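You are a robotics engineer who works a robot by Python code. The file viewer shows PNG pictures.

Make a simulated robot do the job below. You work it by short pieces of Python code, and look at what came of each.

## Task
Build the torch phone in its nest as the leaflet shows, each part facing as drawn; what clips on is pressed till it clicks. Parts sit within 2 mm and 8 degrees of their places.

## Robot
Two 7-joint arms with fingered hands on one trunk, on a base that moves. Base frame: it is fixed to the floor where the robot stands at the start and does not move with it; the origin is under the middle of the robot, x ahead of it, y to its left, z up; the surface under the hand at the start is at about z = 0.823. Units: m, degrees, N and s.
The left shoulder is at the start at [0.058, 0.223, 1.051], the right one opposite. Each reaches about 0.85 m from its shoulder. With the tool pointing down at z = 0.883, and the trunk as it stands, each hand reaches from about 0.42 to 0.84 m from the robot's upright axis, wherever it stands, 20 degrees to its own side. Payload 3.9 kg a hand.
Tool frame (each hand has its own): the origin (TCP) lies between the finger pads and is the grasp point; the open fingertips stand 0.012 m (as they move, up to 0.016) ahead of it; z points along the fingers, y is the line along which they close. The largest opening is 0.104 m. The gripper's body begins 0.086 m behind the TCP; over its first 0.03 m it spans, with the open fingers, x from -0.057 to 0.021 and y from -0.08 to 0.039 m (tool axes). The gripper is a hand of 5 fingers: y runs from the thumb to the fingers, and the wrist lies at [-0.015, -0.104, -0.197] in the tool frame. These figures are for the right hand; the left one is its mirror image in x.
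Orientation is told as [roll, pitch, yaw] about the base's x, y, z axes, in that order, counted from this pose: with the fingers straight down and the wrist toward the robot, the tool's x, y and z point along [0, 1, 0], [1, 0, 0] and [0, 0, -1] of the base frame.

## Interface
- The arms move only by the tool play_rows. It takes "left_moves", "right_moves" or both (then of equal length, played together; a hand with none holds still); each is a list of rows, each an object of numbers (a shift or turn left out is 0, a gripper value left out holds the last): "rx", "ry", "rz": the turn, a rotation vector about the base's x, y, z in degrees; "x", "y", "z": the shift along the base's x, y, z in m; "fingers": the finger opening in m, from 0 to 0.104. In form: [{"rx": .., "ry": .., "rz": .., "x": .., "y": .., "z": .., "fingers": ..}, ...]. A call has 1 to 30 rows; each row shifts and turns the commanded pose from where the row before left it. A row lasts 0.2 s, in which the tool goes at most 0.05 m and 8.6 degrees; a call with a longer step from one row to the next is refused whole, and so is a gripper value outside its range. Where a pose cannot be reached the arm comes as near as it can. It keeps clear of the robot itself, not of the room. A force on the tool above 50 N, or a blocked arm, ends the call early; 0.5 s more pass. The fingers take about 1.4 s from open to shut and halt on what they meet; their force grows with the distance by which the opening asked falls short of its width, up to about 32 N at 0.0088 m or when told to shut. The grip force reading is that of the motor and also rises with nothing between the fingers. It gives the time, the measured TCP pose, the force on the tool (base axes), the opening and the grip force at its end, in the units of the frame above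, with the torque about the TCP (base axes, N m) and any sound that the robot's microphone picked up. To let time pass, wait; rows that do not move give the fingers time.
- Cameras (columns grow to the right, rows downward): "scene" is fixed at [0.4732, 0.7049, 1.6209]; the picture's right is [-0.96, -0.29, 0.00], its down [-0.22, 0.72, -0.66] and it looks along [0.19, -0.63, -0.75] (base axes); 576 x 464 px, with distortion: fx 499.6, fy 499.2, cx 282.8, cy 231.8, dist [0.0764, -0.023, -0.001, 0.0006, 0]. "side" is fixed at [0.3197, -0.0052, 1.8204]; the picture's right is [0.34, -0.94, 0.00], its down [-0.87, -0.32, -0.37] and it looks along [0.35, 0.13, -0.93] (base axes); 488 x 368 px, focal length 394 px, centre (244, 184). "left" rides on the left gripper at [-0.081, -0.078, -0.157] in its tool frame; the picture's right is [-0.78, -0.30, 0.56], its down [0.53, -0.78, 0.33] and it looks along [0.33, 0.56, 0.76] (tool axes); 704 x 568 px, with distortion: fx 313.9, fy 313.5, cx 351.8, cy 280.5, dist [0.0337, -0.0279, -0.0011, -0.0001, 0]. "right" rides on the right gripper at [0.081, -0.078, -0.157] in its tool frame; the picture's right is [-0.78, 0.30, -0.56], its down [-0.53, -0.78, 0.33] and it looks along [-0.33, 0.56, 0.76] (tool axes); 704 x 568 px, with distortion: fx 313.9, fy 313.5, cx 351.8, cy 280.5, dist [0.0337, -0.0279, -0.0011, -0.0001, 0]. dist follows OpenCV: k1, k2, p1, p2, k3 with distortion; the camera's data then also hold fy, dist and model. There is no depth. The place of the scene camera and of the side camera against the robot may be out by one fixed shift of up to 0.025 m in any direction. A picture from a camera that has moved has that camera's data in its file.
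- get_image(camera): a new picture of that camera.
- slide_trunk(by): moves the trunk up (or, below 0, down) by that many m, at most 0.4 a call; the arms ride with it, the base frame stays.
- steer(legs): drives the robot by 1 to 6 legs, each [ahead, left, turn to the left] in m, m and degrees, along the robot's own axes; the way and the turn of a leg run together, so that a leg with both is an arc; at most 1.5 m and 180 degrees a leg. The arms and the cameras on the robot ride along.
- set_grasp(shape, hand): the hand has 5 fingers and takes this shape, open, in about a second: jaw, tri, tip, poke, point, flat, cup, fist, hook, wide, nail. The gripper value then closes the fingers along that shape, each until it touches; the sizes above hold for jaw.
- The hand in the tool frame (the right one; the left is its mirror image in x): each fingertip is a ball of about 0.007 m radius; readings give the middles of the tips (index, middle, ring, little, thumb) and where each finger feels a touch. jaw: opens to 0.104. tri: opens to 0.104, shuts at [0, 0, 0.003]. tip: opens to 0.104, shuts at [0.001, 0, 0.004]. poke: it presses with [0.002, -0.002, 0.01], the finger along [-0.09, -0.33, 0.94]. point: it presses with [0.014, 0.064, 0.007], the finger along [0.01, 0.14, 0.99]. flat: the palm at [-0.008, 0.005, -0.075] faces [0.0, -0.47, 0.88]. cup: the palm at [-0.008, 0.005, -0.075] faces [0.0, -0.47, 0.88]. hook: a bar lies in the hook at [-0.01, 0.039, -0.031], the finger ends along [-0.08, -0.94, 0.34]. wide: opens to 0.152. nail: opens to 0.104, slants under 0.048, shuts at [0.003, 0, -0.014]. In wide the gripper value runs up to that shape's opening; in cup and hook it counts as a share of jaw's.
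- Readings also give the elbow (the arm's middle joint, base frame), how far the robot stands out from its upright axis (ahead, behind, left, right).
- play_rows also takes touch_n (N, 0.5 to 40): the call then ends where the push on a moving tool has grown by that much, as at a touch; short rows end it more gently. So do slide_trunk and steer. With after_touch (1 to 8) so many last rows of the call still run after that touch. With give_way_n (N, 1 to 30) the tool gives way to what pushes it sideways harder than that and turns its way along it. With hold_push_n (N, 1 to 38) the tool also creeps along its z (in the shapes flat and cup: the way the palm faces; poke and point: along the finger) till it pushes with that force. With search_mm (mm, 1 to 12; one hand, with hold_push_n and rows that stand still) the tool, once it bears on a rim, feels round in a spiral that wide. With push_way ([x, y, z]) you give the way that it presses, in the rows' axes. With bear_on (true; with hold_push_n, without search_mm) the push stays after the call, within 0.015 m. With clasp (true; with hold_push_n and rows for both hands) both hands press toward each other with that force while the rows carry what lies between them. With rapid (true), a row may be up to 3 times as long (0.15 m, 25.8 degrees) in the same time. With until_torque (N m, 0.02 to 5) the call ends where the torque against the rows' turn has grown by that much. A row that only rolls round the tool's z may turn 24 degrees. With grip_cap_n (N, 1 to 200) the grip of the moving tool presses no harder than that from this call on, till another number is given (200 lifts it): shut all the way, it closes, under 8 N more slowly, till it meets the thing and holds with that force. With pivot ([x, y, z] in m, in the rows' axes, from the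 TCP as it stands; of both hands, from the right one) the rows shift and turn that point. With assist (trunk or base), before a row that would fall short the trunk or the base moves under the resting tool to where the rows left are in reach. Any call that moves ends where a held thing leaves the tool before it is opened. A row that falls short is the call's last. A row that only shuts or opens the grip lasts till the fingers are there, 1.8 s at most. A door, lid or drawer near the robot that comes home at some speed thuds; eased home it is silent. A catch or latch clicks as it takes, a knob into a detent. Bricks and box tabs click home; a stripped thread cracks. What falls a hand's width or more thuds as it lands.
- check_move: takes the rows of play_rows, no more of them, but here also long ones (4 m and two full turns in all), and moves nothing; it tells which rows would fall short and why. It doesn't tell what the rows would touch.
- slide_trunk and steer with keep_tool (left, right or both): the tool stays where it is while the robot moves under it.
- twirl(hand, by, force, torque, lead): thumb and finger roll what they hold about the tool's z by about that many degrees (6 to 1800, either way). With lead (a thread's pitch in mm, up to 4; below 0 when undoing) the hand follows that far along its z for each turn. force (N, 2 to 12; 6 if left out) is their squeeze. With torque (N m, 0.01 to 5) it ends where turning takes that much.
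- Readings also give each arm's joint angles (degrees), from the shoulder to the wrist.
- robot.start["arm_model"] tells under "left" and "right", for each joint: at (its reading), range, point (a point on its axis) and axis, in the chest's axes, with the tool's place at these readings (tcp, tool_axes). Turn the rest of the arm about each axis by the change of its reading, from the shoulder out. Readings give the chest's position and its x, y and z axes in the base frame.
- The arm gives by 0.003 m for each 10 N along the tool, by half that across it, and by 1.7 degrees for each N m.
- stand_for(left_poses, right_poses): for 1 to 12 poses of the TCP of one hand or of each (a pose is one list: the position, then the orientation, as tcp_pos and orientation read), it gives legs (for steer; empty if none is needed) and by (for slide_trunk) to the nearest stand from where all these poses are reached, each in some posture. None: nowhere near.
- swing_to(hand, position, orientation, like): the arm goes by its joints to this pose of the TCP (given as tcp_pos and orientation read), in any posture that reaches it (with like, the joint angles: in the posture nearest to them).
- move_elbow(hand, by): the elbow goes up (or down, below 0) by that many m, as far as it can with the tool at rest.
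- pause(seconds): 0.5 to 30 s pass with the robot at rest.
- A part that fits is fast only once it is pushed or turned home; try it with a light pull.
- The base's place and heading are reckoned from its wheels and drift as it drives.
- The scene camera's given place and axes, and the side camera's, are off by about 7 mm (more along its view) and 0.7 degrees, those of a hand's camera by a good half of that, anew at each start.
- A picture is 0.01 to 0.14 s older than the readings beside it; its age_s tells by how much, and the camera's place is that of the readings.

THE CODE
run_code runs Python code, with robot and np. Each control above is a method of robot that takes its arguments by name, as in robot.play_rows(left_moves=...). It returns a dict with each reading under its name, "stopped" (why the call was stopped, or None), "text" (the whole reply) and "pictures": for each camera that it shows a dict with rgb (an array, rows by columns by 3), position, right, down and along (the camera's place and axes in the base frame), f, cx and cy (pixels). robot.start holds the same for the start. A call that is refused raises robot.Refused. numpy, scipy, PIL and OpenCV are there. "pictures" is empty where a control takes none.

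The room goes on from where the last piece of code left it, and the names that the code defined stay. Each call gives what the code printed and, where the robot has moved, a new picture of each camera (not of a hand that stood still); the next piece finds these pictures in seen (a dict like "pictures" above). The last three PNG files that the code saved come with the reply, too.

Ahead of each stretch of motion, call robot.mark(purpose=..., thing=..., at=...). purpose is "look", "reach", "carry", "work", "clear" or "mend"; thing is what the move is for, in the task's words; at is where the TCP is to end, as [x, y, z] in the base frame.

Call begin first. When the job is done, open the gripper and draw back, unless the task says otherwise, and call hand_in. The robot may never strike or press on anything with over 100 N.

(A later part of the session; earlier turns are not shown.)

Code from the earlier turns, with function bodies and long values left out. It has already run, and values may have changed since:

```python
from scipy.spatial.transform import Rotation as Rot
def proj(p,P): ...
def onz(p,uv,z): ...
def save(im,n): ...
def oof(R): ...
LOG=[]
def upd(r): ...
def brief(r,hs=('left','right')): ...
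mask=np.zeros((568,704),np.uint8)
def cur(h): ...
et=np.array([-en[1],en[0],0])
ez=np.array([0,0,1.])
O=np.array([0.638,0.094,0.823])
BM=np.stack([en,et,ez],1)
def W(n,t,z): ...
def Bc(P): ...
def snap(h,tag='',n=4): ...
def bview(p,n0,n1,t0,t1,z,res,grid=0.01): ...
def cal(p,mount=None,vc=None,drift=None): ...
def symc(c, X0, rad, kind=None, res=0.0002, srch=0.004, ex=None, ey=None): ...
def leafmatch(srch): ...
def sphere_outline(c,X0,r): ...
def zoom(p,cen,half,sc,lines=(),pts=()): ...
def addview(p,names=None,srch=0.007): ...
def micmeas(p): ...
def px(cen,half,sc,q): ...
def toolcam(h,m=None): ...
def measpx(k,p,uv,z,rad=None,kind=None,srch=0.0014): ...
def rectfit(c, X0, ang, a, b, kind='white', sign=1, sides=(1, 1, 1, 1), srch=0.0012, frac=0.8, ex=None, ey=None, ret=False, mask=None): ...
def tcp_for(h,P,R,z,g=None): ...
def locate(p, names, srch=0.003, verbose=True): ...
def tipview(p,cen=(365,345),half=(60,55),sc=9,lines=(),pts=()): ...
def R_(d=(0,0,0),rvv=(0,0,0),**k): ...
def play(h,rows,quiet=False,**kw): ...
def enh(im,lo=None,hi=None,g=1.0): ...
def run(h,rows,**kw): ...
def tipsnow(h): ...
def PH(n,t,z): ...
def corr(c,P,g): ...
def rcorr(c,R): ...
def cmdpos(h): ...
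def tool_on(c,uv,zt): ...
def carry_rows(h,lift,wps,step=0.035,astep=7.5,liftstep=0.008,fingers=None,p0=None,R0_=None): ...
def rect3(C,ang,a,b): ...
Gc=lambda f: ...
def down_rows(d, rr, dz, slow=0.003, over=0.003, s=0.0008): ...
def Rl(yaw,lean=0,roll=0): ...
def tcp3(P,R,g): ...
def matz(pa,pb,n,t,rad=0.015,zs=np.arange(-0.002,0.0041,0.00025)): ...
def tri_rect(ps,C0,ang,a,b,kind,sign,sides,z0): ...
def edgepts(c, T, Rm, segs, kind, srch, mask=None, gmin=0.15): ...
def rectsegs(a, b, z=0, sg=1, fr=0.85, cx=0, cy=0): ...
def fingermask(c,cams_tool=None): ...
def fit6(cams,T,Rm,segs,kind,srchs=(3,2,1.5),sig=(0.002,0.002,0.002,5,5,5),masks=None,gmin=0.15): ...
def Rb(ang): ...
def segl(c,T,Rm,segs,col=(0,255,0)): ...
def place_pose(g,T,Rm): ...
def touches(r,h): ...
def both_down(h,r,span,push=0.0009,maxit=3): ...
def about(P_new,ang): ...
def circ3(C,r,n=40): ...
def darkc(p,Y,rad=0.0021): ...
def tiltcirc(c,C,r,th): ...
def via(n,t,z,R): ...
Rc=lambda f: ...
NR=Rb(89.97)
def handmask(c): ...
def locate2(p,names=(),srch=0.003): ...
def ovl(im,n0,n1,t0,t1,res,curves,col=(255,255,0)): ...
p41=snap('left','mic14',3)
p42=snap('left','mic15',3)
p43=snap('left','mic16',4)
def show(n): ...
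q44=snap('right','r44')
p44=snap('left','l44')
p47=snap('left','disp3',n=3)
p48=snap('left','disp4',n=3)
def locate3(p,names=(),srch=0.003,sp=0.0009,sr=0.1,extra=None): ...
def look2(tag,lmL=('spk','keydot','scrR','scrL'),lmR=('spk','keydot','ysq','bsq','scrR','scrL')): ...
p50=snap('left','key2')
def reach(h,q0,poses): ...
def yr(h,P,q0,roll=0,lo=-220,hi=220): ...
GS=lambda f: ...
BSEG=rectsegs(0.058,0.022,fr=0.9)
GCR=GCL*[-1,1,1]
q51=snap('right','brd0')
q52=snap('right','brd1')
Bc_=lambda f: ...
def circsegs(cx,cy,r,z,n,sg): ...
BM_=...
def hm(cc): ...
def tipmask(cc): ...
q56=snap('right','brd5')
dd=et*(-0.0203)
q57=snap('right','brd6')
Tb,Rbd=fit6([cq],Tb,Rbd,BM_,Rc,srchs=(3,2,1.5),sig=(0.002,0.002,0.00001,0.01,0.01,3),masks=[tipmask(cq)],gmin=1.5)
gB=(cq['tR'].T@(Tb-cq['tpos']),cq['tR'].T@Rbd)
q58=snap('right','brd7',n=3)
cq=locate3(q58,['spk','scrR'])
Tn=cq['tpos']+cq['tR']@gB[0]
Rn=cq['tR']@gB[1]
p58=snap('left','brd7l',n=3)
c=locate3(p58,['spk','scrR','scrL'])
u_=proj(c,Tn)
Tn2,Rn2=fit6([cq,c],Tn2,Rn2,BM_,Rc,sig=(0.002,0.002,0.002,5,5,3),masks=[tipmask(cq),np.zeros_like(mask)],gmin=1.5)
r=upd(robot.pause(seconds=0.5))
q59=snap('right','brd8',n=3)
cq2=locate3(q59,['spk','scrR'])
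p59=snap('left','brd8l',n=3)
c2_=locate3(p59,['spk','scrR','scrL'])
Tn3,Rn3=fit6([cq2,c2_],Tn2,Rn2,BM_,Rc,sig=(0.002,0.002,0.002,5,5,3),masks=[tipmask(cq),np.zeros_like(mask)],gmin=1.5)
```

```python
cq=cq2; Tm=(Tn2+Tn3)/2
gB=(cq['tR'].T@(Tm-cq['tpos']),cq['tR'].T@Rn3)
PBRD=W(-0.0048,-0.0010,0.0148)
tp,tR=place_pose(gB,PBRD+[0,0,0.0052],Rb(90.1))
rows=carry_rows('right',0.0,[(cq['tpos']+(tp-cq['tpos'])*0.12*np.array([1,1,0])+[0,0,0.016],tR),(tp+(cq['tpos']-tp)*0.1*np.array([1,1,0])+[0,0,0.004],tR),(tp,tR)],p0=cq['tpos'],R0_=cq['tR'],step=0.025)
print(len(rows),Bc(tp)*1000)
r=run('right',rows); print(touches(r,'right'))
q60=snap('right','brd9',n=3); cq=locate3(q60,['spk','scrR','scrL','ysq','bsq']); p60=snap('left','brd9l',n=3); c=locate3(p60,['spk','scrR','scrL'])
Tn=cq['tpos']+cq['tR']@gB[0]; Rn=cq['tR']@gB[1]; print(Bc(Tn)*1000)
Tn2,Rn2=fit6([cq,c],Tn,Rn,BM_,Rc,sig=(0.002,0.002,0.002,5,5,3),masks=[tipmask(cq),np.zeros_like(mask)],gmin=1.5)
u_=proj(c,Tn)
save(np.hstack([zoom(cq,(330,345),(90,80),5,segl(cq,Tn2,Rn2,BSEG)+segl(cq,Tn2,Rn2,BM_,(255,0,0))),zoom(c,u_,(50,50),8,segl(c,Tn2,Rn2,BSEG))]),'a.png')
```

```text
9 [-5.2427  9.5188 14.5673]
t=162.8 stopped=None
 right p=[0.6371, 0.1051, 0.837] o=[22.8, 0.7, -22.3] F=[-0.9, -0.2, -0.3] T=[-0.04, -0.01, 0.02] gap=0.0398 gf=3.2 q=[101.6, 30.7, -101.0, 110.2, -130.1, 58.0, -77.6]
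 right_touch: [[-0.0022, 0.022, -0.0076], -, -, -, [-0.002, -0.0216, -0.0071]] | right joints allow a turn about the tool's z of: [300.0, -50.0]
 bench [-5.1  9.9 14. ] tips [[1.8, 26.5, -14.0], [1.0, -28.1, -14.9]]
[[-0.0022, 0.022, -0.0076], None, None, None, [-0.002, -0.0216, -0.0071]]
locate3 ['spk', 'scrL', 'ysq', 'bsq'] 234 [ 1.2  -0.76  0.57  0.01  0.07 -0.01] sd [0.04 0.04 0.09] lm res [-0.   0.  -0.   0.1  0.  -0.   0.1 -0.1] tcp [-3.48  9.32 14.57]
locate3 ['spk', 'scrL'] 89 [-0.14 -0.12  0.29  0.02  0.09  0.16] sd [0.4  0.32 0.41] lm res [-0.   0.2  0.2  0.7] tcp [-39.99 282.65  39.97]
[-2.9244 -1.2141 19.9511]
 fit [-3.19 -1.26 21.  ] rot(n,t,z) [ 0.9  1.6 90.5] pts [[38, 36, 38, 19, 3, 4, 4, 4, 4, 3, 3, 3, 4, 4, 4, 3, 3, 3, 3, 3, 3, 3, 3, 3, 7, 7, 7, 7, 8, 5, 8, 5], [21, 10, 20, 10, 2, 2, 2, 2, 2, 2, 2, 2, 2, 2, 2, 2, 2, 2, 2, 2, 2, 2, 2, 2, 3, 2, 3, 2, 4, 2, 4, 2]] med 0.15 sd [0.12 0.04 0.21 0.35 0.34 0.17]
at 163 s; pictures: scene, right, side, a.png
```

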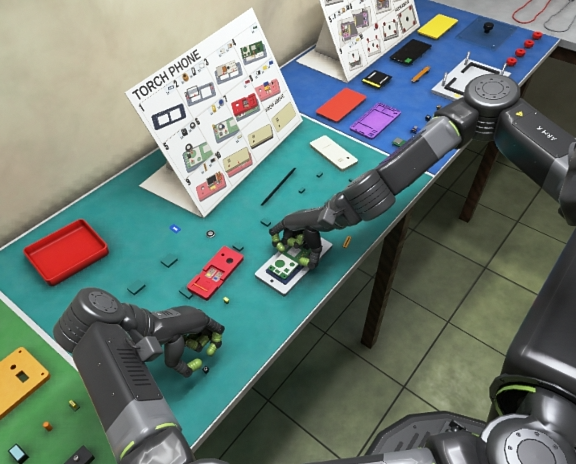

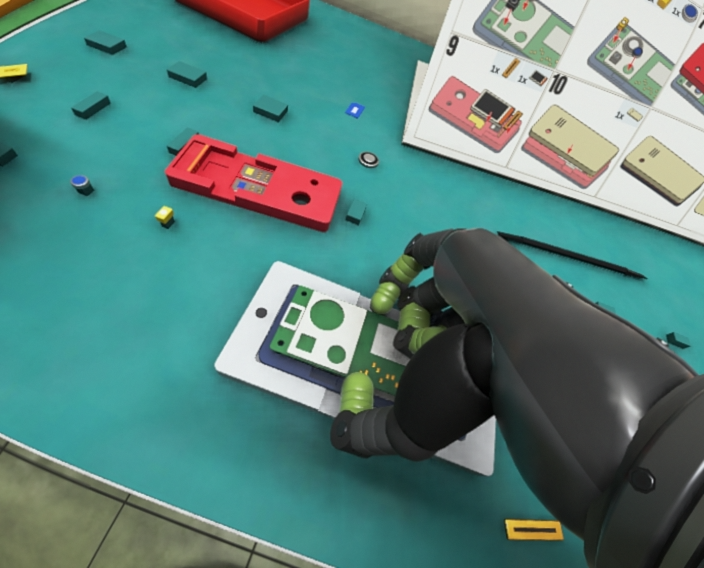

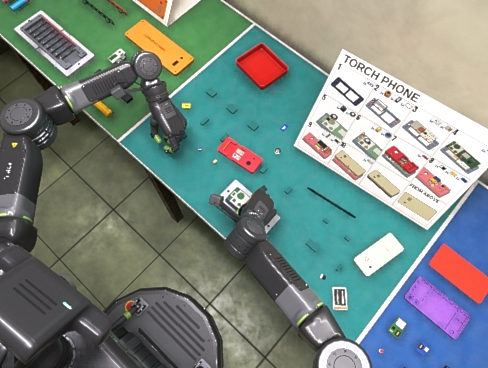

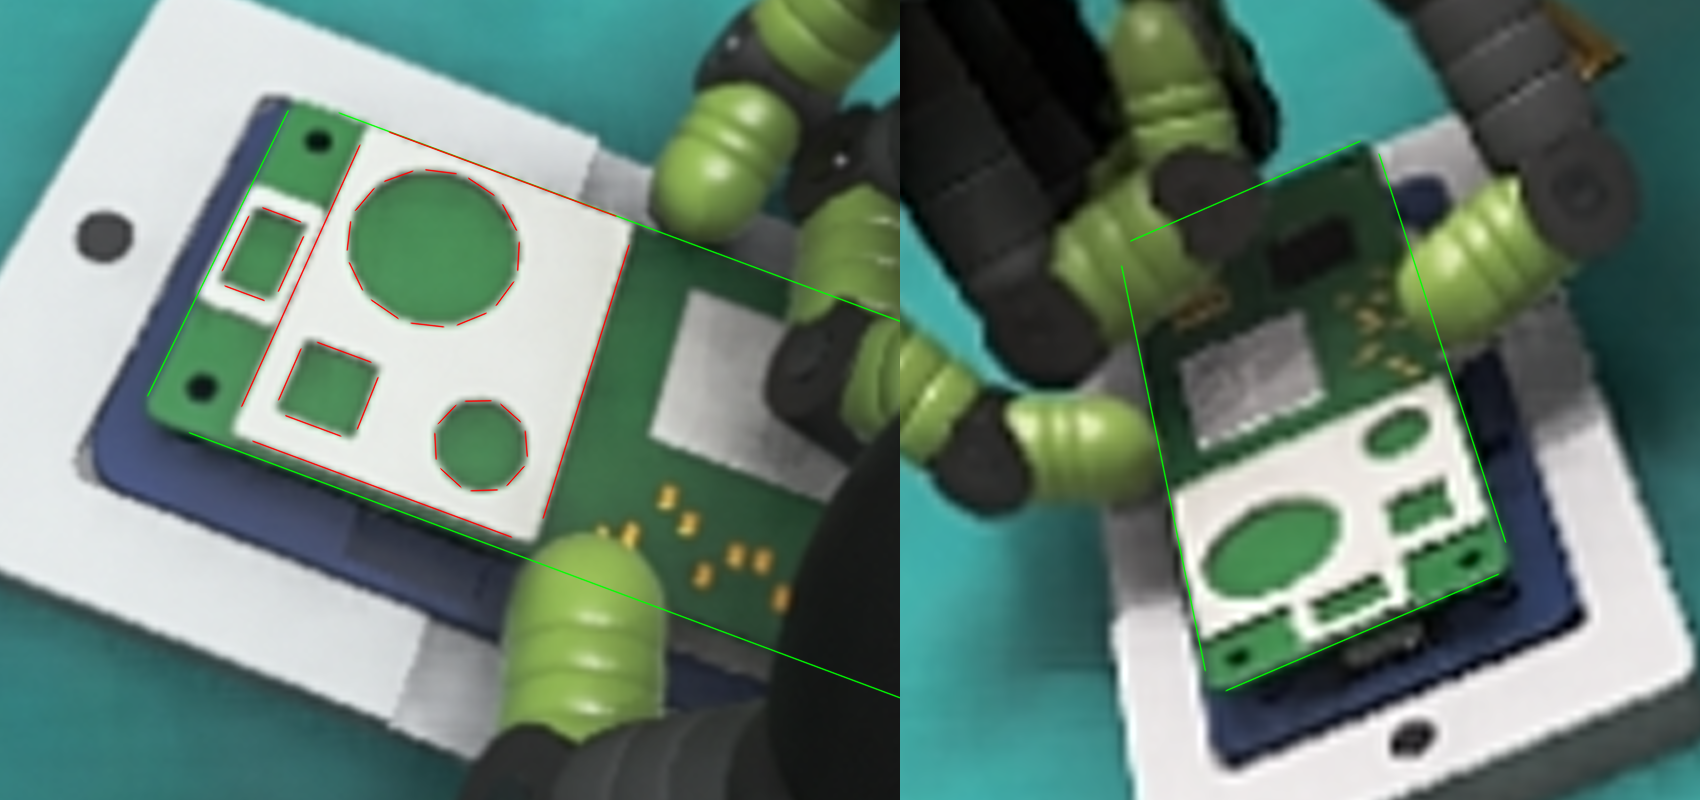

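```python
# calibrate shield and chip on the board from on-mat views
T0b=W(0.0823,-0.1861,0.00135); R0b=Rb(89.7)
cs_=[cal(q51),cal(q52),cal(p47),cal(p48),cal(q44)]
for cc in cs_[:4]:
    f1=rectfit(cc,T0b+R0b@np.array([-0.0082,-0.0061,0.0002]),89.7,0.012,0.010,Rc,1,mask=hm(cc) if cc['cam']=='right' else None); 
    f2=rectfit(cc,T0b+R0b@np.array([-0.034,0.008,0.0002]),89.7,0.007,0.007,Gc,-1,mask=hm(cc) if cc['cam']=='right' else None)
    print(((f1['C']-T0b)@R0b*1000).round(2),f1['size'],f1['n'],((f2['C']-T0b)@R0b*1000).round(2),f2['size'],f2['n'])
for i,j in ((1,1),(1,-1)):
    o=symc(cq,Tn2+Rn2@np.array([0.053*i,0.017*j,-0.0005]),0.0027,'red' if False else None,res=0.0001,srch=0.0012); print('hole',((o[0]-Tn2)@Rn2*1000).round(2),round(o[1],2))
# posts
ims=[]
for p in (q56,q58,p47,q60):
    pass
for (n_,t_),ps in (((0.0123,-0.0538),(q56,q58,p47,LOG[p50['id']+1])),((-0.0219,-0.0538),(q56,q58,p47,LOG[p50['id']+1])),((0.0123,0.0518),(p42,p43,p44,p41)),((-0.0219,0.0518),(p42,p43,p44,p41))):
    row=[]
    for p in ps:
        box=(n_-0.006,n_+0.006,t_-0.006,t_+0.006); cc=cal(p)
        im=enh(bview(cc,*box,0.0136,0.00005,0),g=0.7); ovl(im,*box,0.00005,[circ3(W(n_,t_,0.0136),0.0025)])
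        tp_=onz(cc,proj(cc,circ3(W(n_,t_,0.0161),0.0012)),O[2]+0.0136); ovl(im,*box,0.00005,[tp_],(255,0,0)); row.append(im)
    ims.append(np.hstack(row))
save(np.vstack(ims),'a.png')
```

```text
numpy/_core/fromnumeric.py:3860: RuntimeWarning: Mean of empty slice.
  return _methods._mean(a, axis=axis, dtype=dtype,
numpy/_core/_methods.py:144: RuntimeWarning: invalid value encountered in scalar divide
  ret = ret.dtype.type(ret / rcount)
[-8.07 -5.84  0.2 ] [23.71 19.81] [26, 31, 25, 31] [-34.    8.    0.2] [14. 14.] [0, 0, 0, 0]
[-7.87 -5.76  0.2 ] [24.   19.98] [26, 28, 0, 30] [-34.    8.    0.2] [14. 14.] [0, 0, 0, 0]
[-8.25 -6.33  0.2 ] [24.23 20.24] [26, 32, 26, 32] [-34.07   7.75   0.2 ] [13.95 13.76] [18, 18, 18, 18]
[-8.31 -6.41  0.2 ] [24.25 20.38] [27, 32, 27, 32] [-34.08   7.74   0.2 ] [13.96 13.91] [18, 18, 18, 18]
hole [53.05 16.66 -0.49] 0.05
hole [ 53.06 -17.47  -0.49] 0.05
code31:6: RuntimeWarning: invalid value encountered in divide
  return (np.clip((f-lo)/(hi-lo),0,1)**g*255).astype(np.uint8)
code31:6: RuntimeWarning: invalid value encountered in cast
  return (np.clip((f-lo)/(hi-lo),0,1)**g*255).astype(np.uint8)
code31:6: RuntimeWarning: divide by zero encountered in divide
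  return (np.clip((f-lo)/(hi-lo),0,1)**g*255).astype(np.uint8)
at 163 s; pictures: a.png
```

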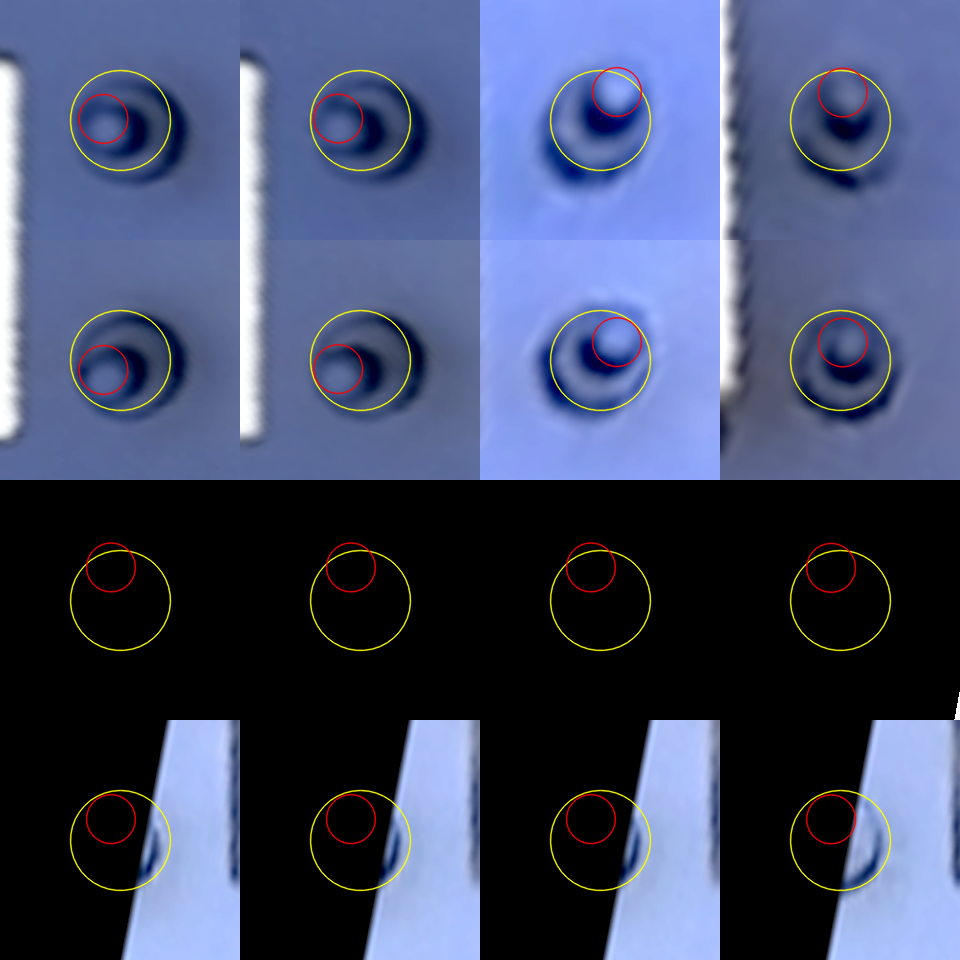

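```python
ims=[]
for n_,t_ in ((0.0123,0.0521),(-0.0217,0.0521)):
    P_=W(n_,t_,0.0136); cand=[]
    for p in LOG:
        if p.get('cam') is None or p.get('pre') or p['id']>=q60['id']: continue
        cc=cal(p); u_=proj(cc,P_)
        if 15<u_[0]<688 and 15<u_[1]<552:
            px_=cc['rgb'][int(u_[1])-4:int(u_[1])+5,int(u_[0])-4:int(u_[0])+5].reshape(-1,3).astype(float)
            if ((px_[:,2]>px_[:,1]*1.15)&(px_[:,2]>30)).mean()>0.8: cand.append((np.linalg.norm(cc['position']-P_),p['id']))
    cand.sort(); print([(round(a,3),LOG[i]['tag']) for a,i in cand[:14]])
    row=[]
    for a,i in cand[:14:2]:
        box=(n_-0.006,n_+0.006,t_-0.006,t_+0.006); cc=cal(LOG[i])
        im=enh(bview(cc,*box,0.0136,0.00005,0),g=0.7); ovl(im,*box,0.00005,[circ3(P_,0.0025)])
        ovl(im,*box,0.00005,[onz(cc,proj(cc,circ3(W(n_,t_,0.0161),0.0012)),O[2]+0.0136)],(255,0,0)); row.append(im)
    row+= [np.zeros_like(row[0])]*(7-len(row)); ims.append(np.hstack(row))
save(np.vstack(ims),'a.png')
BM2=BM_+rectsegs(0.012,0.010,0.0002,1,0.85,-0.0081,-0.0060)
Tn2,Rn2=fit6([cq,c],Tn2,Rn2,BM2,Rc,sig=(0.002,0.002,0.002,5,5,3),masks=[tipmask(cq),np.zeros_like(mask)],gmin=1.5)
T_,R__=fit6([cq],Tn2,Rn2,BM2,Rc,sig=(0.002,0.002,0.002,5,5,3),masks=[tipmask(cq)],gmin=1.5)
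print(Rot.from_matrix(BM.T@NR).as_euler('xyz',degrees=True))
```

```text
[(np.float64(0.174), 'win11'), (np.float64(0.178), 'win10'), (np.float64(0.185), 'win16'), (np.float64(0.187), 'ear6'), (np.float64(0.192), 'ear5'), (np.float64(0.194), 'win15'), (np.float64(0.251), 'ear4'), (np.float64(0.267), 'mic7'), (np.float64(0.316), 'mic10'), (np.float64(0.317), 'mic11'), (np.float64(0.318), 'mic9'), (np.float64(0.321), 'mic8'), (np.float64(0.342), 'mic7'), (np.float64(0.342), 'ear4')]
[(np.float64(0.158), 'win11'), (np.float64(0.163), 'win10'), (np.float64(0.167), 'ear6'), (np.float64(0.169), 'win16'), (np.float64(0.173), 'ear5'), (np.float64(0.179), 'ear8'), (np.float64(0.179), 'win15'), (np.float64(0.181), 'ear7'), (np.float64(0.186), 'win13'), (np.float64(0.186), 'win14'), (np.float64(0.208), 'win9'), (np.float64(0.208), 'win8'), (np.float64(0.223), 'win12'), (np.float64(0.233), 'ear4')]
 fit [-3.15 -1.24 20.9 ] rot(n,t,z) [ 0.9  1.4 90.6] pts [[38, 36, 38, 19, 3, 4, 4, 4, 4, 3, 3, 3, 4, 4, 4, 3, 3, 3, 3, 3, 3, 3, 3, 3, 7, 7, 7, 7, 8, 5, 8, 5, 17, 8, 0, 11], [21, 10, 20, 10, 2, 2, 2, 2, 2, 2, 2, 2, 2, 2, 2, 2, 2, 2, 2, 2, 2, 2, 2, 2, 3, 2, 3, 2, 4, 2, 4, 2, 9, 6, 9, 6]] med 0.15 sd [0.09 0.04 0.14 0.24 0.31 0.13]
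 fit [-2.9  -1.26 20.21] rot(n,t,z) [ 0.6  1.2 90.6] pts [[38, 36, 38, 19, 3, 4, 4, 4, 4, 3, 3, 3, 4, 4, 4, 3, 3, 3, 3, 3, 3, 3, 3, 3, 7, 7, 7, 7, 8, 5, 8, 5, 17, 8, 0, 11]] med 0.14 sd [0.17 0.04 0.41 0.5  0.49 0.18]
[ 0.    0.   89.97]
at 163 s; pictures: a.png
```

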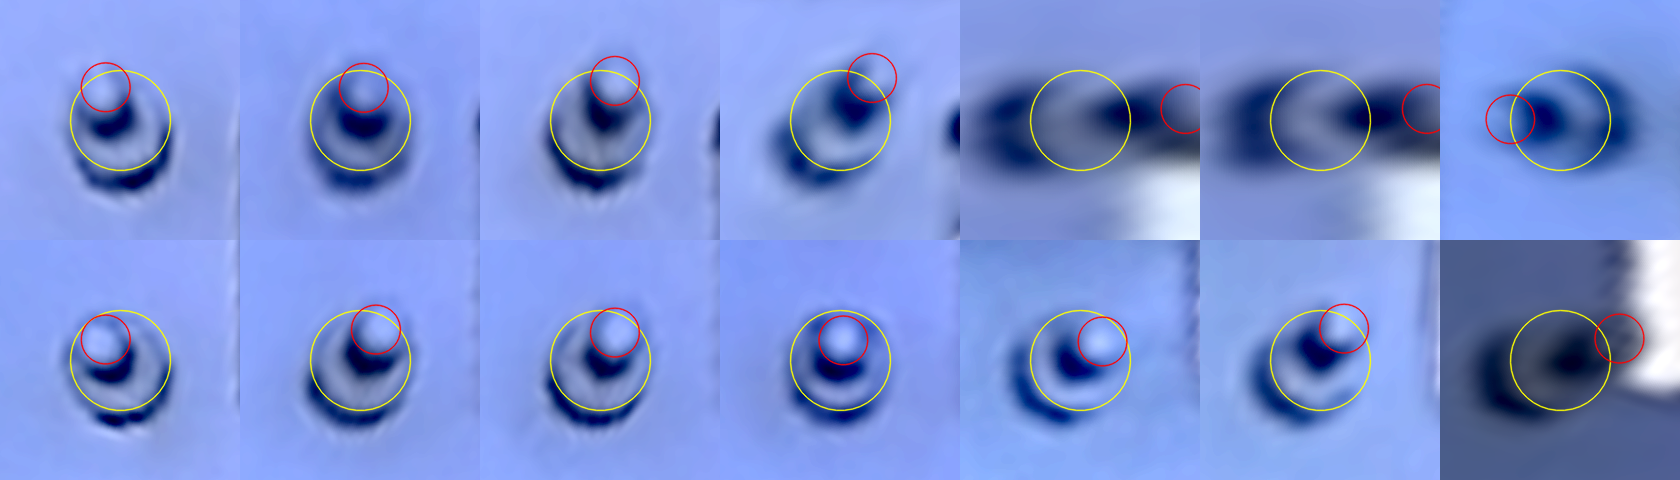

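```python
Tm=(Tn2+T_)/2; Rm_=Rot.from_matrix([Rn2,R__]).mean().as_matrix()
gB=(cq['tR'].T@(Tm-cq['tpos']),cq['tR'].T@Rm_)
tp,tR=place_pose(gB,W(-0.00505,-0.0009,0.0185),Rb(89.97))
d=tp-cq['tpos']; rr=rcorr(cq,tR); print(d*1000,rr)
r=play('right',[R_(d*[0.7,0.7,0.4],rr*0.7),R_(d*[0.3,0.3,0.6],rr*0.3)]); print(touches(r,'right'))
def lookB(tag):
    q=snap('right',tag,n=3); cq=locate3(q,['spk','scrR','scrL','ysq','bsq']); p=snap('left',tag+'l',n=3); c=locate3(p,['spk','scrR','scrL'])
    Tn=cq['tpos']+cq['tR']@gB[0]; Rn=cq['tR']@gB[1]; print('rigid',Bc(Tn)*1000)
    T2,R2=fit6([cq,c],Tn,Rn,BM2,Rc,sig=(0.002,0.002,0.002,5,5,3),masks=[tipmask(cq),np.zeros_like(mask)],gmin=1.5)
    T1,R1=fit6([cq],T2,R2,BM2,Rc,sig=(0.002,0.002,0.002,5,5,3),masks=[tipmask(cq)],gmin=1.5)
    pins=[(proj(cq,circ3(W(n_,0.0521,0.0161),0.0012)),(255,255,0)) for n_ in (0.01215,-0.0218)]
    save(np.hstack([enh(zoom(cq,(310,325),(50,50),9,pins),g=0.6),enh(zoom(c,proj(c,T2),(50,50),9,segl(c,T2,R2,BSEG)),g=0.6)]),'a.png')
    return cq,c,(T1+T2)/2,Rot.from_matrix([R1,R2]).mean().as_matrix()
cq,c,Tm,Rm_=lookB('brd10')
```

```text
[-1.5165  1.1558 -1.8132] [ 0.947  -1.2001 -0.5752]
t=163.5 stopped=None
 right p=[0.6348, 0.1042, 0.8341] o=[24.1, -0.3, -23.2] F=[0.8, 0.5, 0.5] T=[-0.02, 0.01, 0.04] gap=0.0378 gf=2.5 q=[100.4, 31.5, -100.9, 111.7, -133.4, 58.1, -74.8]
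 right_touch: [[-0.0035, 0.0222, -0.0081], -, -, -, [-0.0006, -0.022, -0.0067]] | right joints allow a turn about the tool's z of: [290.0, -140.0]
 bench [-6.9  8.2 11.1] tips [[1.8, 26.5, -14.0], [2.5, -28.3, -13.7]]
[[-0.0035, 0.0222, -0.0081], None, None, None, [-0.0006, -0.022, -0.0067]]
locate3 ['spk', 'scrL', 'ysq', 'bsq'] 224 [ 0.86 -0.1   0.7  -0.    0.09  0.03] sd [0.05 0.04 0.12] lm res [-0.   0.   0.   0.1 -0.1  0.   0.1 -0.1] tcp [-5.82  8.56 12.05]
locate3 ['spk', 'scrL'] 96 [0.39 0.18 0.9  0.12 0.08 0.03] sd [0.35 0.32 0.43] lm res [-0.   0.3  0.1  0.6] tcp [-39.65 283.06  40.59]
rigid [-5.6264 -2.1513 17.8037]
 fit [-6.4  -1.52 18.31] rot(n,t,z) [-0.3  0.6 88.3] pts [[37, 36, 38, 32, 3, 4, 4, 4, 4, 3, 3, 3, 4, 4, 4, 3, 3, 3, 3, 3, 3, 3, 3, 3, 7, 7, 7, 7, 8, 5, 8, 5, 17, 8, 0, 12], [21, 10, 20, 10, 2, 2, 2, 2, 2, 2, 2, 2, 2, 2, 2, 2, 2, 2, 2, 2, 2, 2, 2, 2, 3, 2, 3, 2, 4, 2, 4, 2, 9, 6, 9, 6]] med 0.13 sd [0.08 0.04 0.14 0.24 0.25 0.14]
 fit [-6.09 -1.53 17.56] rot(n,t,z) [-0.7  0.4 88.3] pts [[37, 36, 38, 32, 3, 4, 4, 4, 4, 3, 3, 3, 4, 4, 4, 3, 3, 3, 3, 3, 3, 3, 3, 3, 7, 7, 7, 7, 8, 5, 8, 5, 17, 9, 0, 12]] med 0.1 sd [0.18 0.04 0.41 0.46 0.4  0.19]
at 163 s; pictures: scene, side, a.png
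```

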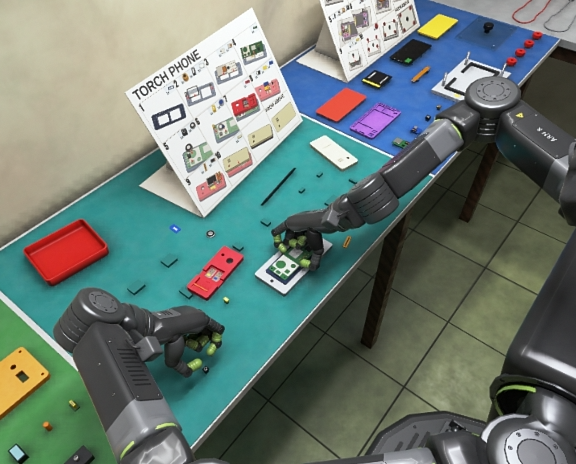

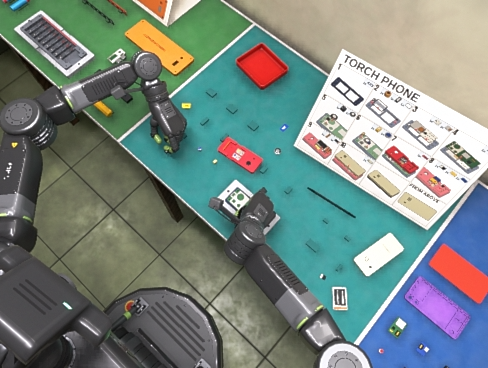

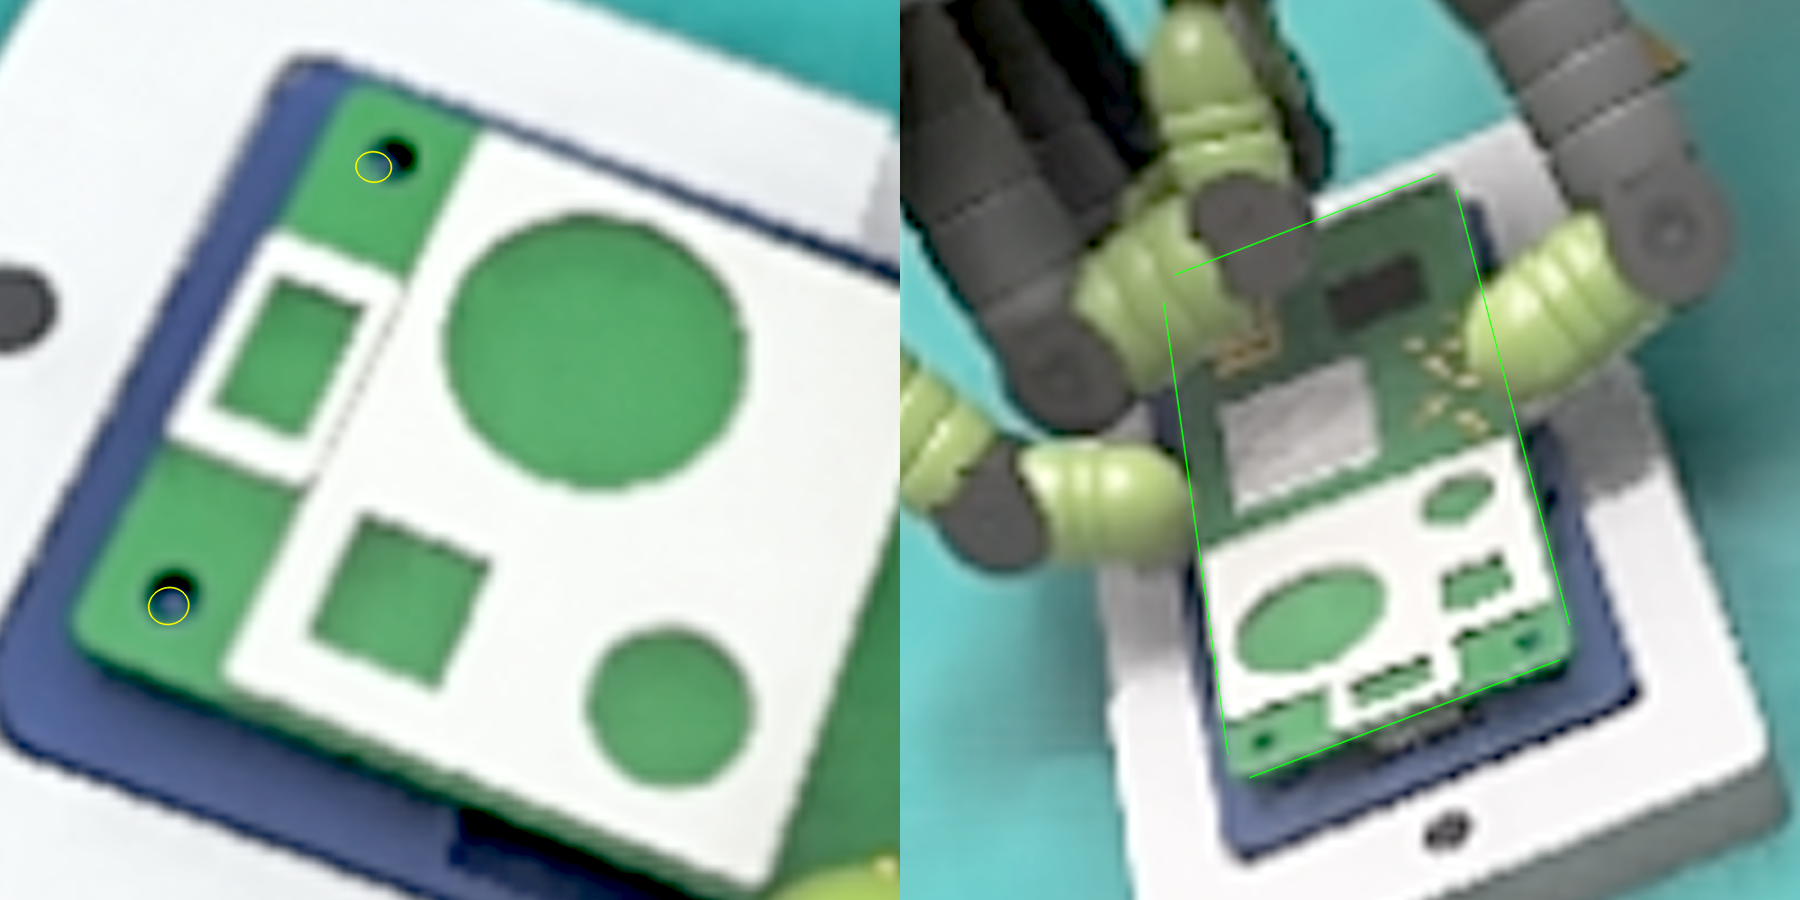

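```python
gB=(cq['tR'].T@(Tm-cq['tpos']),cq['tR'].T@Rm_)
tp,tR=place_pose(gB,W(-0.00505,-0.0009,0.0183),Rb(89.97))
d=tp-cq['tpos']; rr=rcorr(cq,tR); print(d*1000,rr)
rr=rr*[0.6,0.6,1]
r=play('right',[R_(d*0.5,rr*0.5),R_(d*0.5,rr*0.5)]); print(touches(r,'right'))
cq,c,Tm,Rm_=lookB('brd11')
```

```text
[1.0466 0.3124 0.4538] [0.6747 0.2787 1.683 ]
t=164.2 stopped=None
 right p=[0.6371, 0.1053, 0.8362] o=[24.5, 0.1, -21.5] F=[-0.2, 0.0, 0.0] T=[0.02, -0.03, 0.01] gap=0.0376 gf=2.7 q=[100.7, 31.9, -100.8, 111.1, -131.7, 56.2, -77.2]
 right_touch: [[-0.0029, 0.022, -0.0079], -, -, -, [-0.0011, -0.0218, -0.0071]] | right joints allow a turn about the tool's z of: [300.0, -140.0]
 bench [-5.2 10.1 13.2] tips [[1.8, 26.5, -14.0], [2.5, -28.3, -13.7]]
[[-0.0029, 0.022, -0.0079], None, None, None, [-0.0011, -0.0218, -0.0071]]
locate3 ['spk', 'scrL', 'ysq', 'bsq'] 227 [-0.31 -0.54  1.01 -0.06  0.15 -0.  ] sd [0.05 0.05 0.1 ] lm res [ 0.   0.  -0.   0.2  0.1  0.   0.1 -0.1] tcp [-5.64  9.37 13.8 ]
locate3 ['spk', 'scrL'] 94 [ 0.14 -0.12  0.56  0.1   0.06  0.13] sd [0.39 0.32 0.43] lm res [-0.   0.2  0.2  0.6] tcp [-39.71 282.67  40.25]
rigid [-5.7206 -0.7622 19.6214]
 fit [-5.86 -0.77 19.84] rot(n,t,z) [ 0.3  0.  89.9] pts [[38, 36, 38, 32, 3, 4, 4, 4, 4, 3, 3, 3, 4, 4, 4, 3, 3, 3, 3, 3, 3, 3, 3, 3, 7, 7, 7, 7, 8, 5, 8, 5, 17, 8, 0, 12], [21, 10, 20, 10, 2, 2, 2, 2, 2, 2, 2, 2, 2, 2, 2, 2, 2, 2, 2, 2, 2, 2, 2, 2, 3, 2, 3, 2, 4, 2, 4, 2, 9, 6, 9, 6]] med 0.14 sd [0.08 0.04 0.14 0.23 0.26 0.14]
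 fit [-5.64 -0.76 19.3 ] rot(n,t,z) [ 0.   0.  89.9] pts [[38, 36, 38, 32, 3, 4, 4, 4, 4, 3, 3, 3, 4, 4, 4, 3, 3, 3, 3, 3, 3, 3, 3, 3, 7, 7, 7, 7, 8, 5, 8, 5, 17, 9, 0, 12]] med 0.11 sd [0.18 0.04 0.42 0.46 0.4  0.19]
at 164 s; pictures: scene, side, a.png
```

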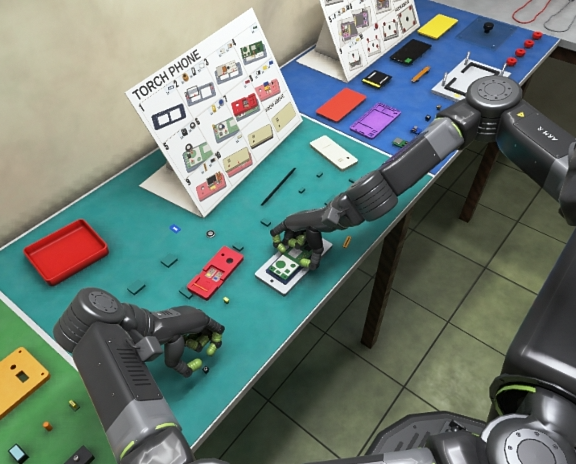

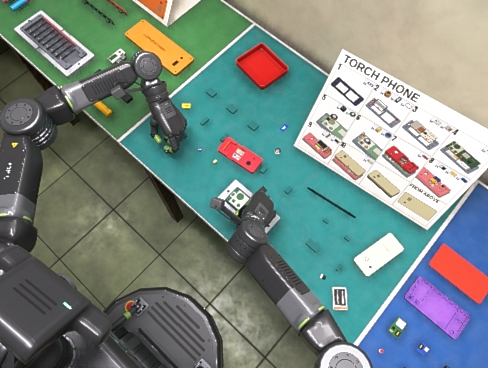

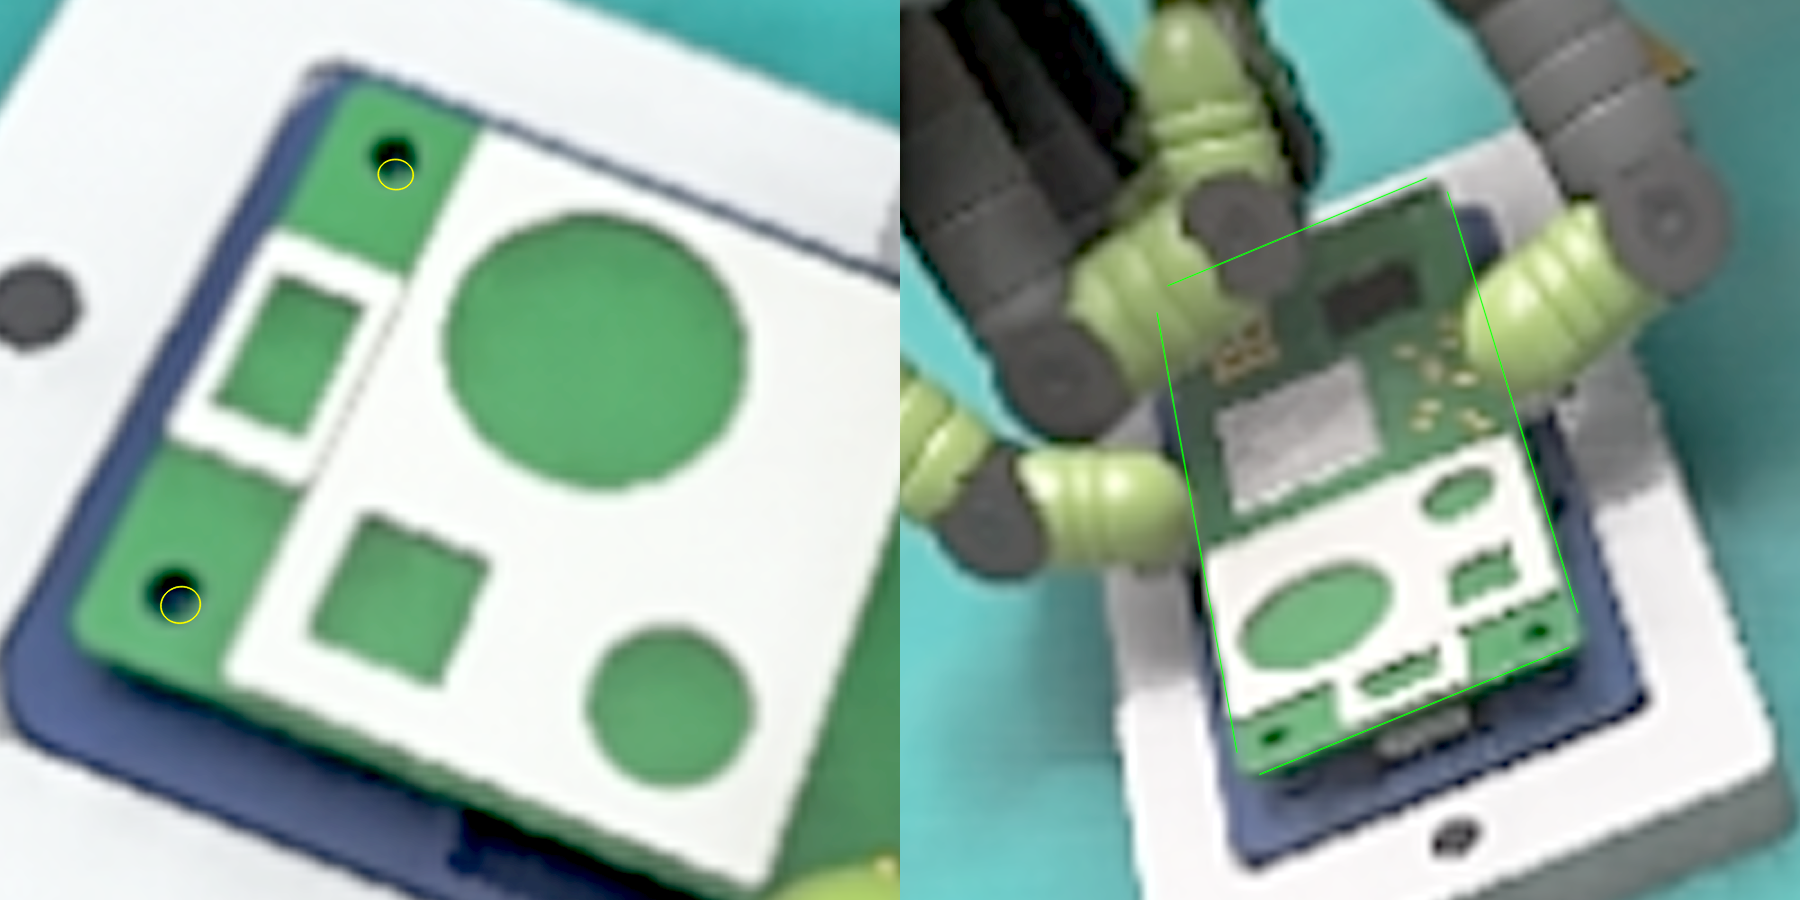

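```python
gB=(cq['tR'].T@(Tm-cq['tpos']),cq['tR'].T@Rm_)
d=W(-0.00505,-0.0009,0.0178)-Tm
r=play('right',[R_(d*[1,1,0.5]),R_(d*[0,0,0.5])]); print(touches(r,'right'))
cq,c,Tm,Rm_=lookB('brd12')
```

```text
t=164.8 stopped=None
 right p=[0.6371, 0.1041, 0.8349] o=[24.5, 0.1, -21.5] F=[0.0, 1.2, 0.6] T=[0.02, -0.01, 0.0] gap=0.0376 gf=3.1 q=[100.4, 31.9, -100.9, 110.9, -131.9, 55.9, -77.2]
 right_touch: [[-0.003, 0.0218, -0.0085], -, -, -, [-0.0014, -0.0226, -0.0063]] | right joints allow a turn about the tool's z of: [300.0, -140.0]
 bench [-4.7  9.  11.9] tips [[1.8, 26.5, -14.0], [2.5, -28.3, -13.7]]
[[-0.003, 0.0218, -0.0085], None, None, None, [-0.0014, -0.0226, -0.0063]]
locate3 ['spk', 'scrL', 'ysq', 'bsq'] 231 [-0.23 -0.78  0.15  0.01  0.16  0.02] sd [0.05 0.04 0.1 ] lm res [ 0.   0.1 -0.   0.2 -0.   0.   0.1 -0.2] tcp [-4.89  8.9  11.66]
locate3 ['spk', 'scrL'] 92 [-0.08 -0.13  0.55  0.08  0.06  0.18] sd [0.41 0.32 0.43] lm res [-0.   0.2  0.2  0.6] tcp [-39.86 282.59  40.18]
rigid [-4.9906 -1.2363 17.4377]
 fit [-5.09 -1.24 17.72] rot(n,t,z) [ 0.2  0.1 89.9] pts [[38, 36, 38, 32, 3, 4, 4, 4, 4, 3, 3, 3, 4, 4, 4, 3, 3, 3, 3, 3, 3, 3, 3, 3, 7, 7, 7, 7, 8, 5, 8, 5, 17, 8, 0, 12], [19, 10, 20, 10, 2, 2, 2, 2, 2, 2, 2, 2, 2, 2, 2, 2, 2, 2, 2, 2, 2, 2, 2, 2, 3, 2, 3, 2, 4, 2, 4, 2, 9, 6, 9, 6]] med 0.14 sd [0.09 0.04 0.15 0.25 0.25 0.14]
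 fit [-4.86 -1.23 17.09] rot(n,t,z) [-0.2 -0.1 89.9] pts [[38, 36, 38, 32, 3, 4, 4, 4, 4, 3, 3, 3, 4, 4, 4, 3, 3, 3, 3, 3, 3, 3, 3, 3, 7, 7, 7, 7, 8, 5, 8, 5, 17, 9, 0, 12]] med 0.11 sd [0.18 0.04 0.42 0.47 0.4  0.19]
at 165 s; pictures: scene, side, a.png
```

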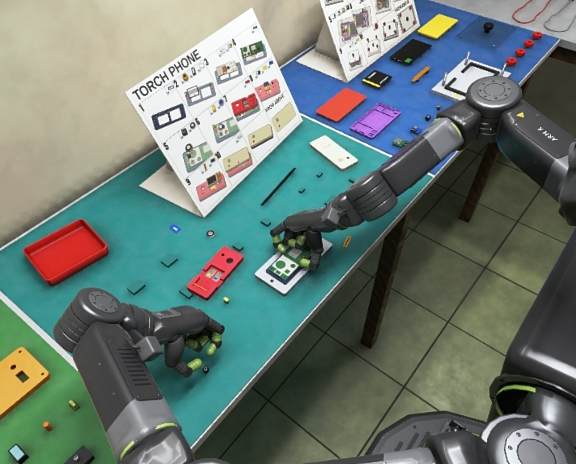

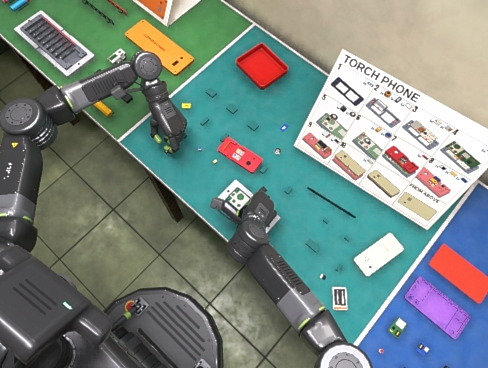

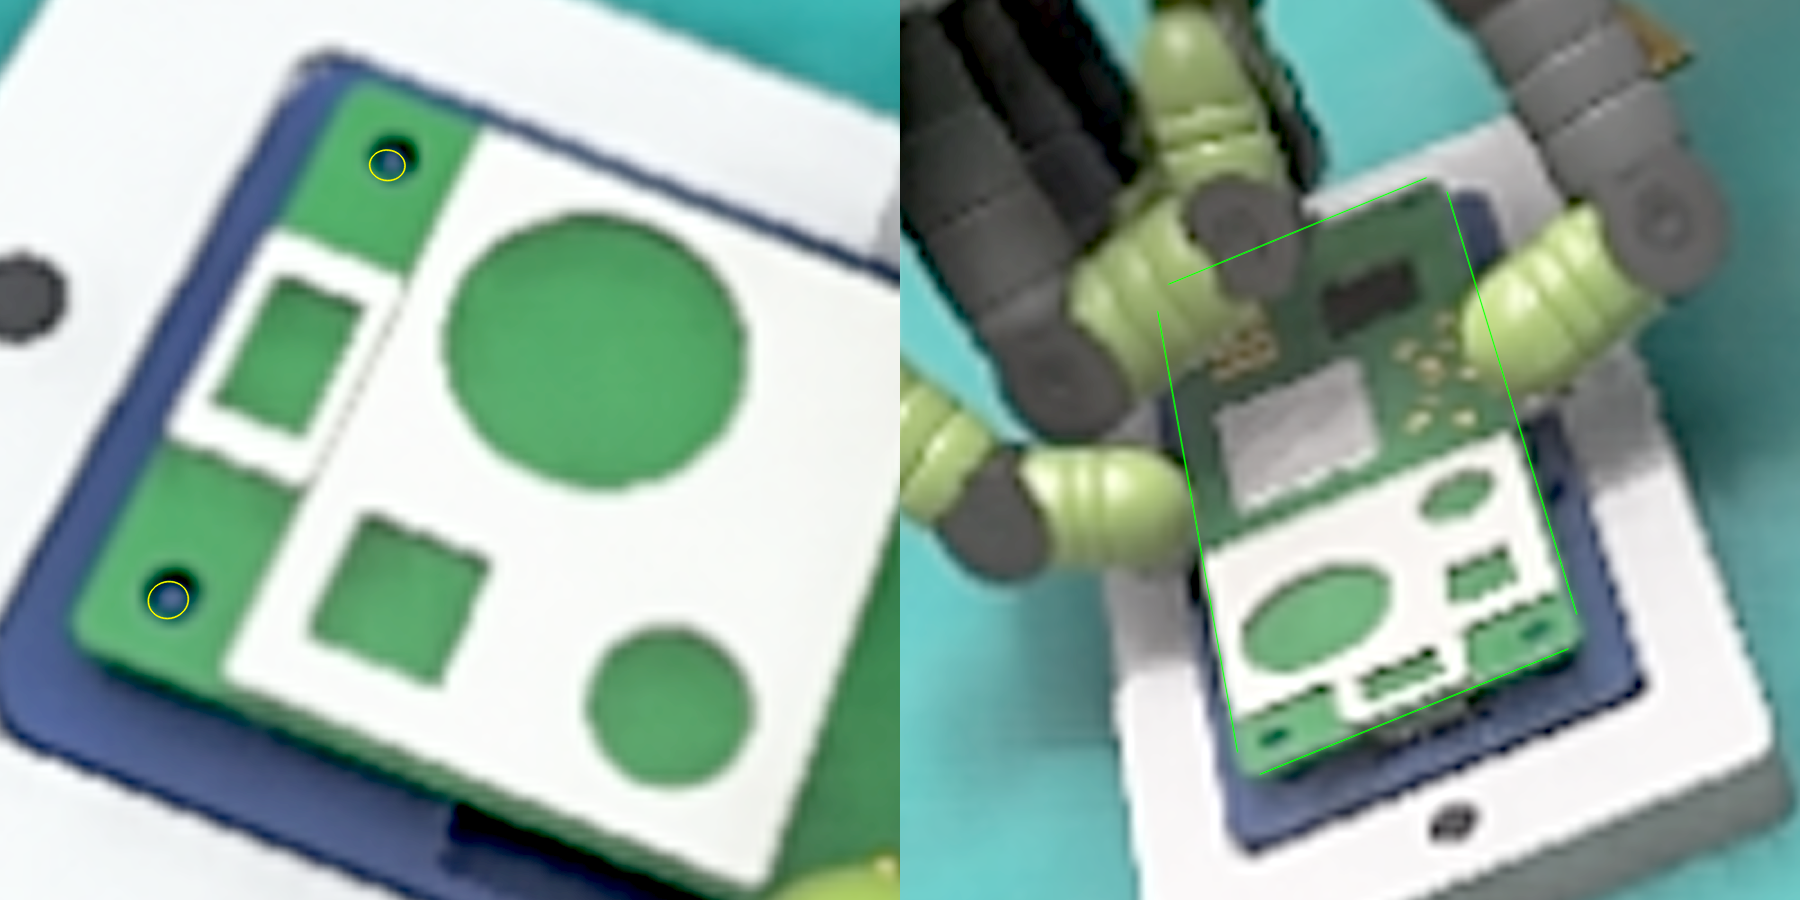

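```python
gB=(cq['tR'].T@(Tm-cq['tpos']),cq['tR'].T@Rm_)
r=play('right',[R_(et*0.00035+[0,0,-0.0003])]+[R_([0,0,-0.0006])]*6,touch_n=2.0); print(touches(r,'right'))
cq,c,Tm,Rm_=lookB('brd13')
```

```text
t=166.5 stopped=stopped in row 6 (right hand): the force on the tool changed by as much as was asked; the commanded pose now lies on the row's line, as far along as the tool got
 right p=[0.6378, 0.1033, 0.8309] o=[24.3, 0.0, -21.5] F=[-0.6, -0.2, 0.5] T=[-0.02, -0.02, 0.0] gap=0.0378 gf=3.2 q=[100.2, 31.9, -101.0, 110.8, -132.3, 55.8, -77.2]
 right_touch: [[-0.0035, 0.0217, -0.0082], -, -, -, [-0.0022, -0.022, -0.0076]] | right joints allow a turn about the tool's z of: [300.0, -140.0] | stopped in row 6 (right hand): the force on the tool changed by as much as was asked; the commanded pose now lies on the row's line, as far along as the tool got
 bench [-3.7  8.5  7.9] tips [[1.8, 26.5, -14.0], [1.8, -28.2, -14.4]]
[[-0.0035, 0.0217, -0.0082], None, None, None, [-0.0022, -0.022, -0.0076]]
locate3 ['spk', 'scrL', 'ysq', 'bsq'] 233 [-0.37 -0.1   0.07  0.04  0.19  0.  ] sd [0.05 0.04 0.1 ] lm res [ 0.   0.1  0.   0.3  0.  -0.1  0.  -0.1] tcp [-4.5   8.85  9.29]
locate3 ['spk', 'scrL'] 93 [-0.09 -0.24  0.58  0.09  0.05  0.17] sd [0.41 0.32 0.43] lm res [-0.   0.2  0.2  0.6] tcp [-39.88 282.52  40.22]
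rigid [-4.5999 -1.2853 15.0431]
 fit [-4.46 -1.56 15.55] rot(n,t,z) [ 0.2  0.  90.3] pts [[38, 36, 38, 32, 3, 4, 4, 4, 4, 3, 3, 3, 4, 4, 4, 3, 3, 3, 3, 3, 3, 3, 3, 3, 7, 7, 7, 7, 8, 5, 8, 5, 17, 9, 0, 11], [21, 10, 20, 10, 2, 2, 2, 2, 2, 2, 2, 2, 2, 2, 2, 2, 2, 2, 2, 2, 2, 2, 2, 2, 3, 2, 3, 2, 4, 2, 4, 2, 9, 6, 9, 6]] med 0.13 sd [0.09 0.04 0.15 0.25 0.24 0.14]
 fit [-4.16 -1.55 14.78] rot(n,t,z) [-0.3 -0.1 90.3] pts [[38, 36, 38, 32, 3, 4, 4, 4, 4, 3, 3, 3, 4, 4, 4, 3, 3, 3, 3, 3, 3, 3, 3, 3, 7, 7, 7, 7, 8, 5, 8, 5, 17, 9, 0, 11]] med 0.11 sd [0.19 0.04 0.44 0.47 0.41 0.19]
at 168 s; pictures: scene, side, a.png
```

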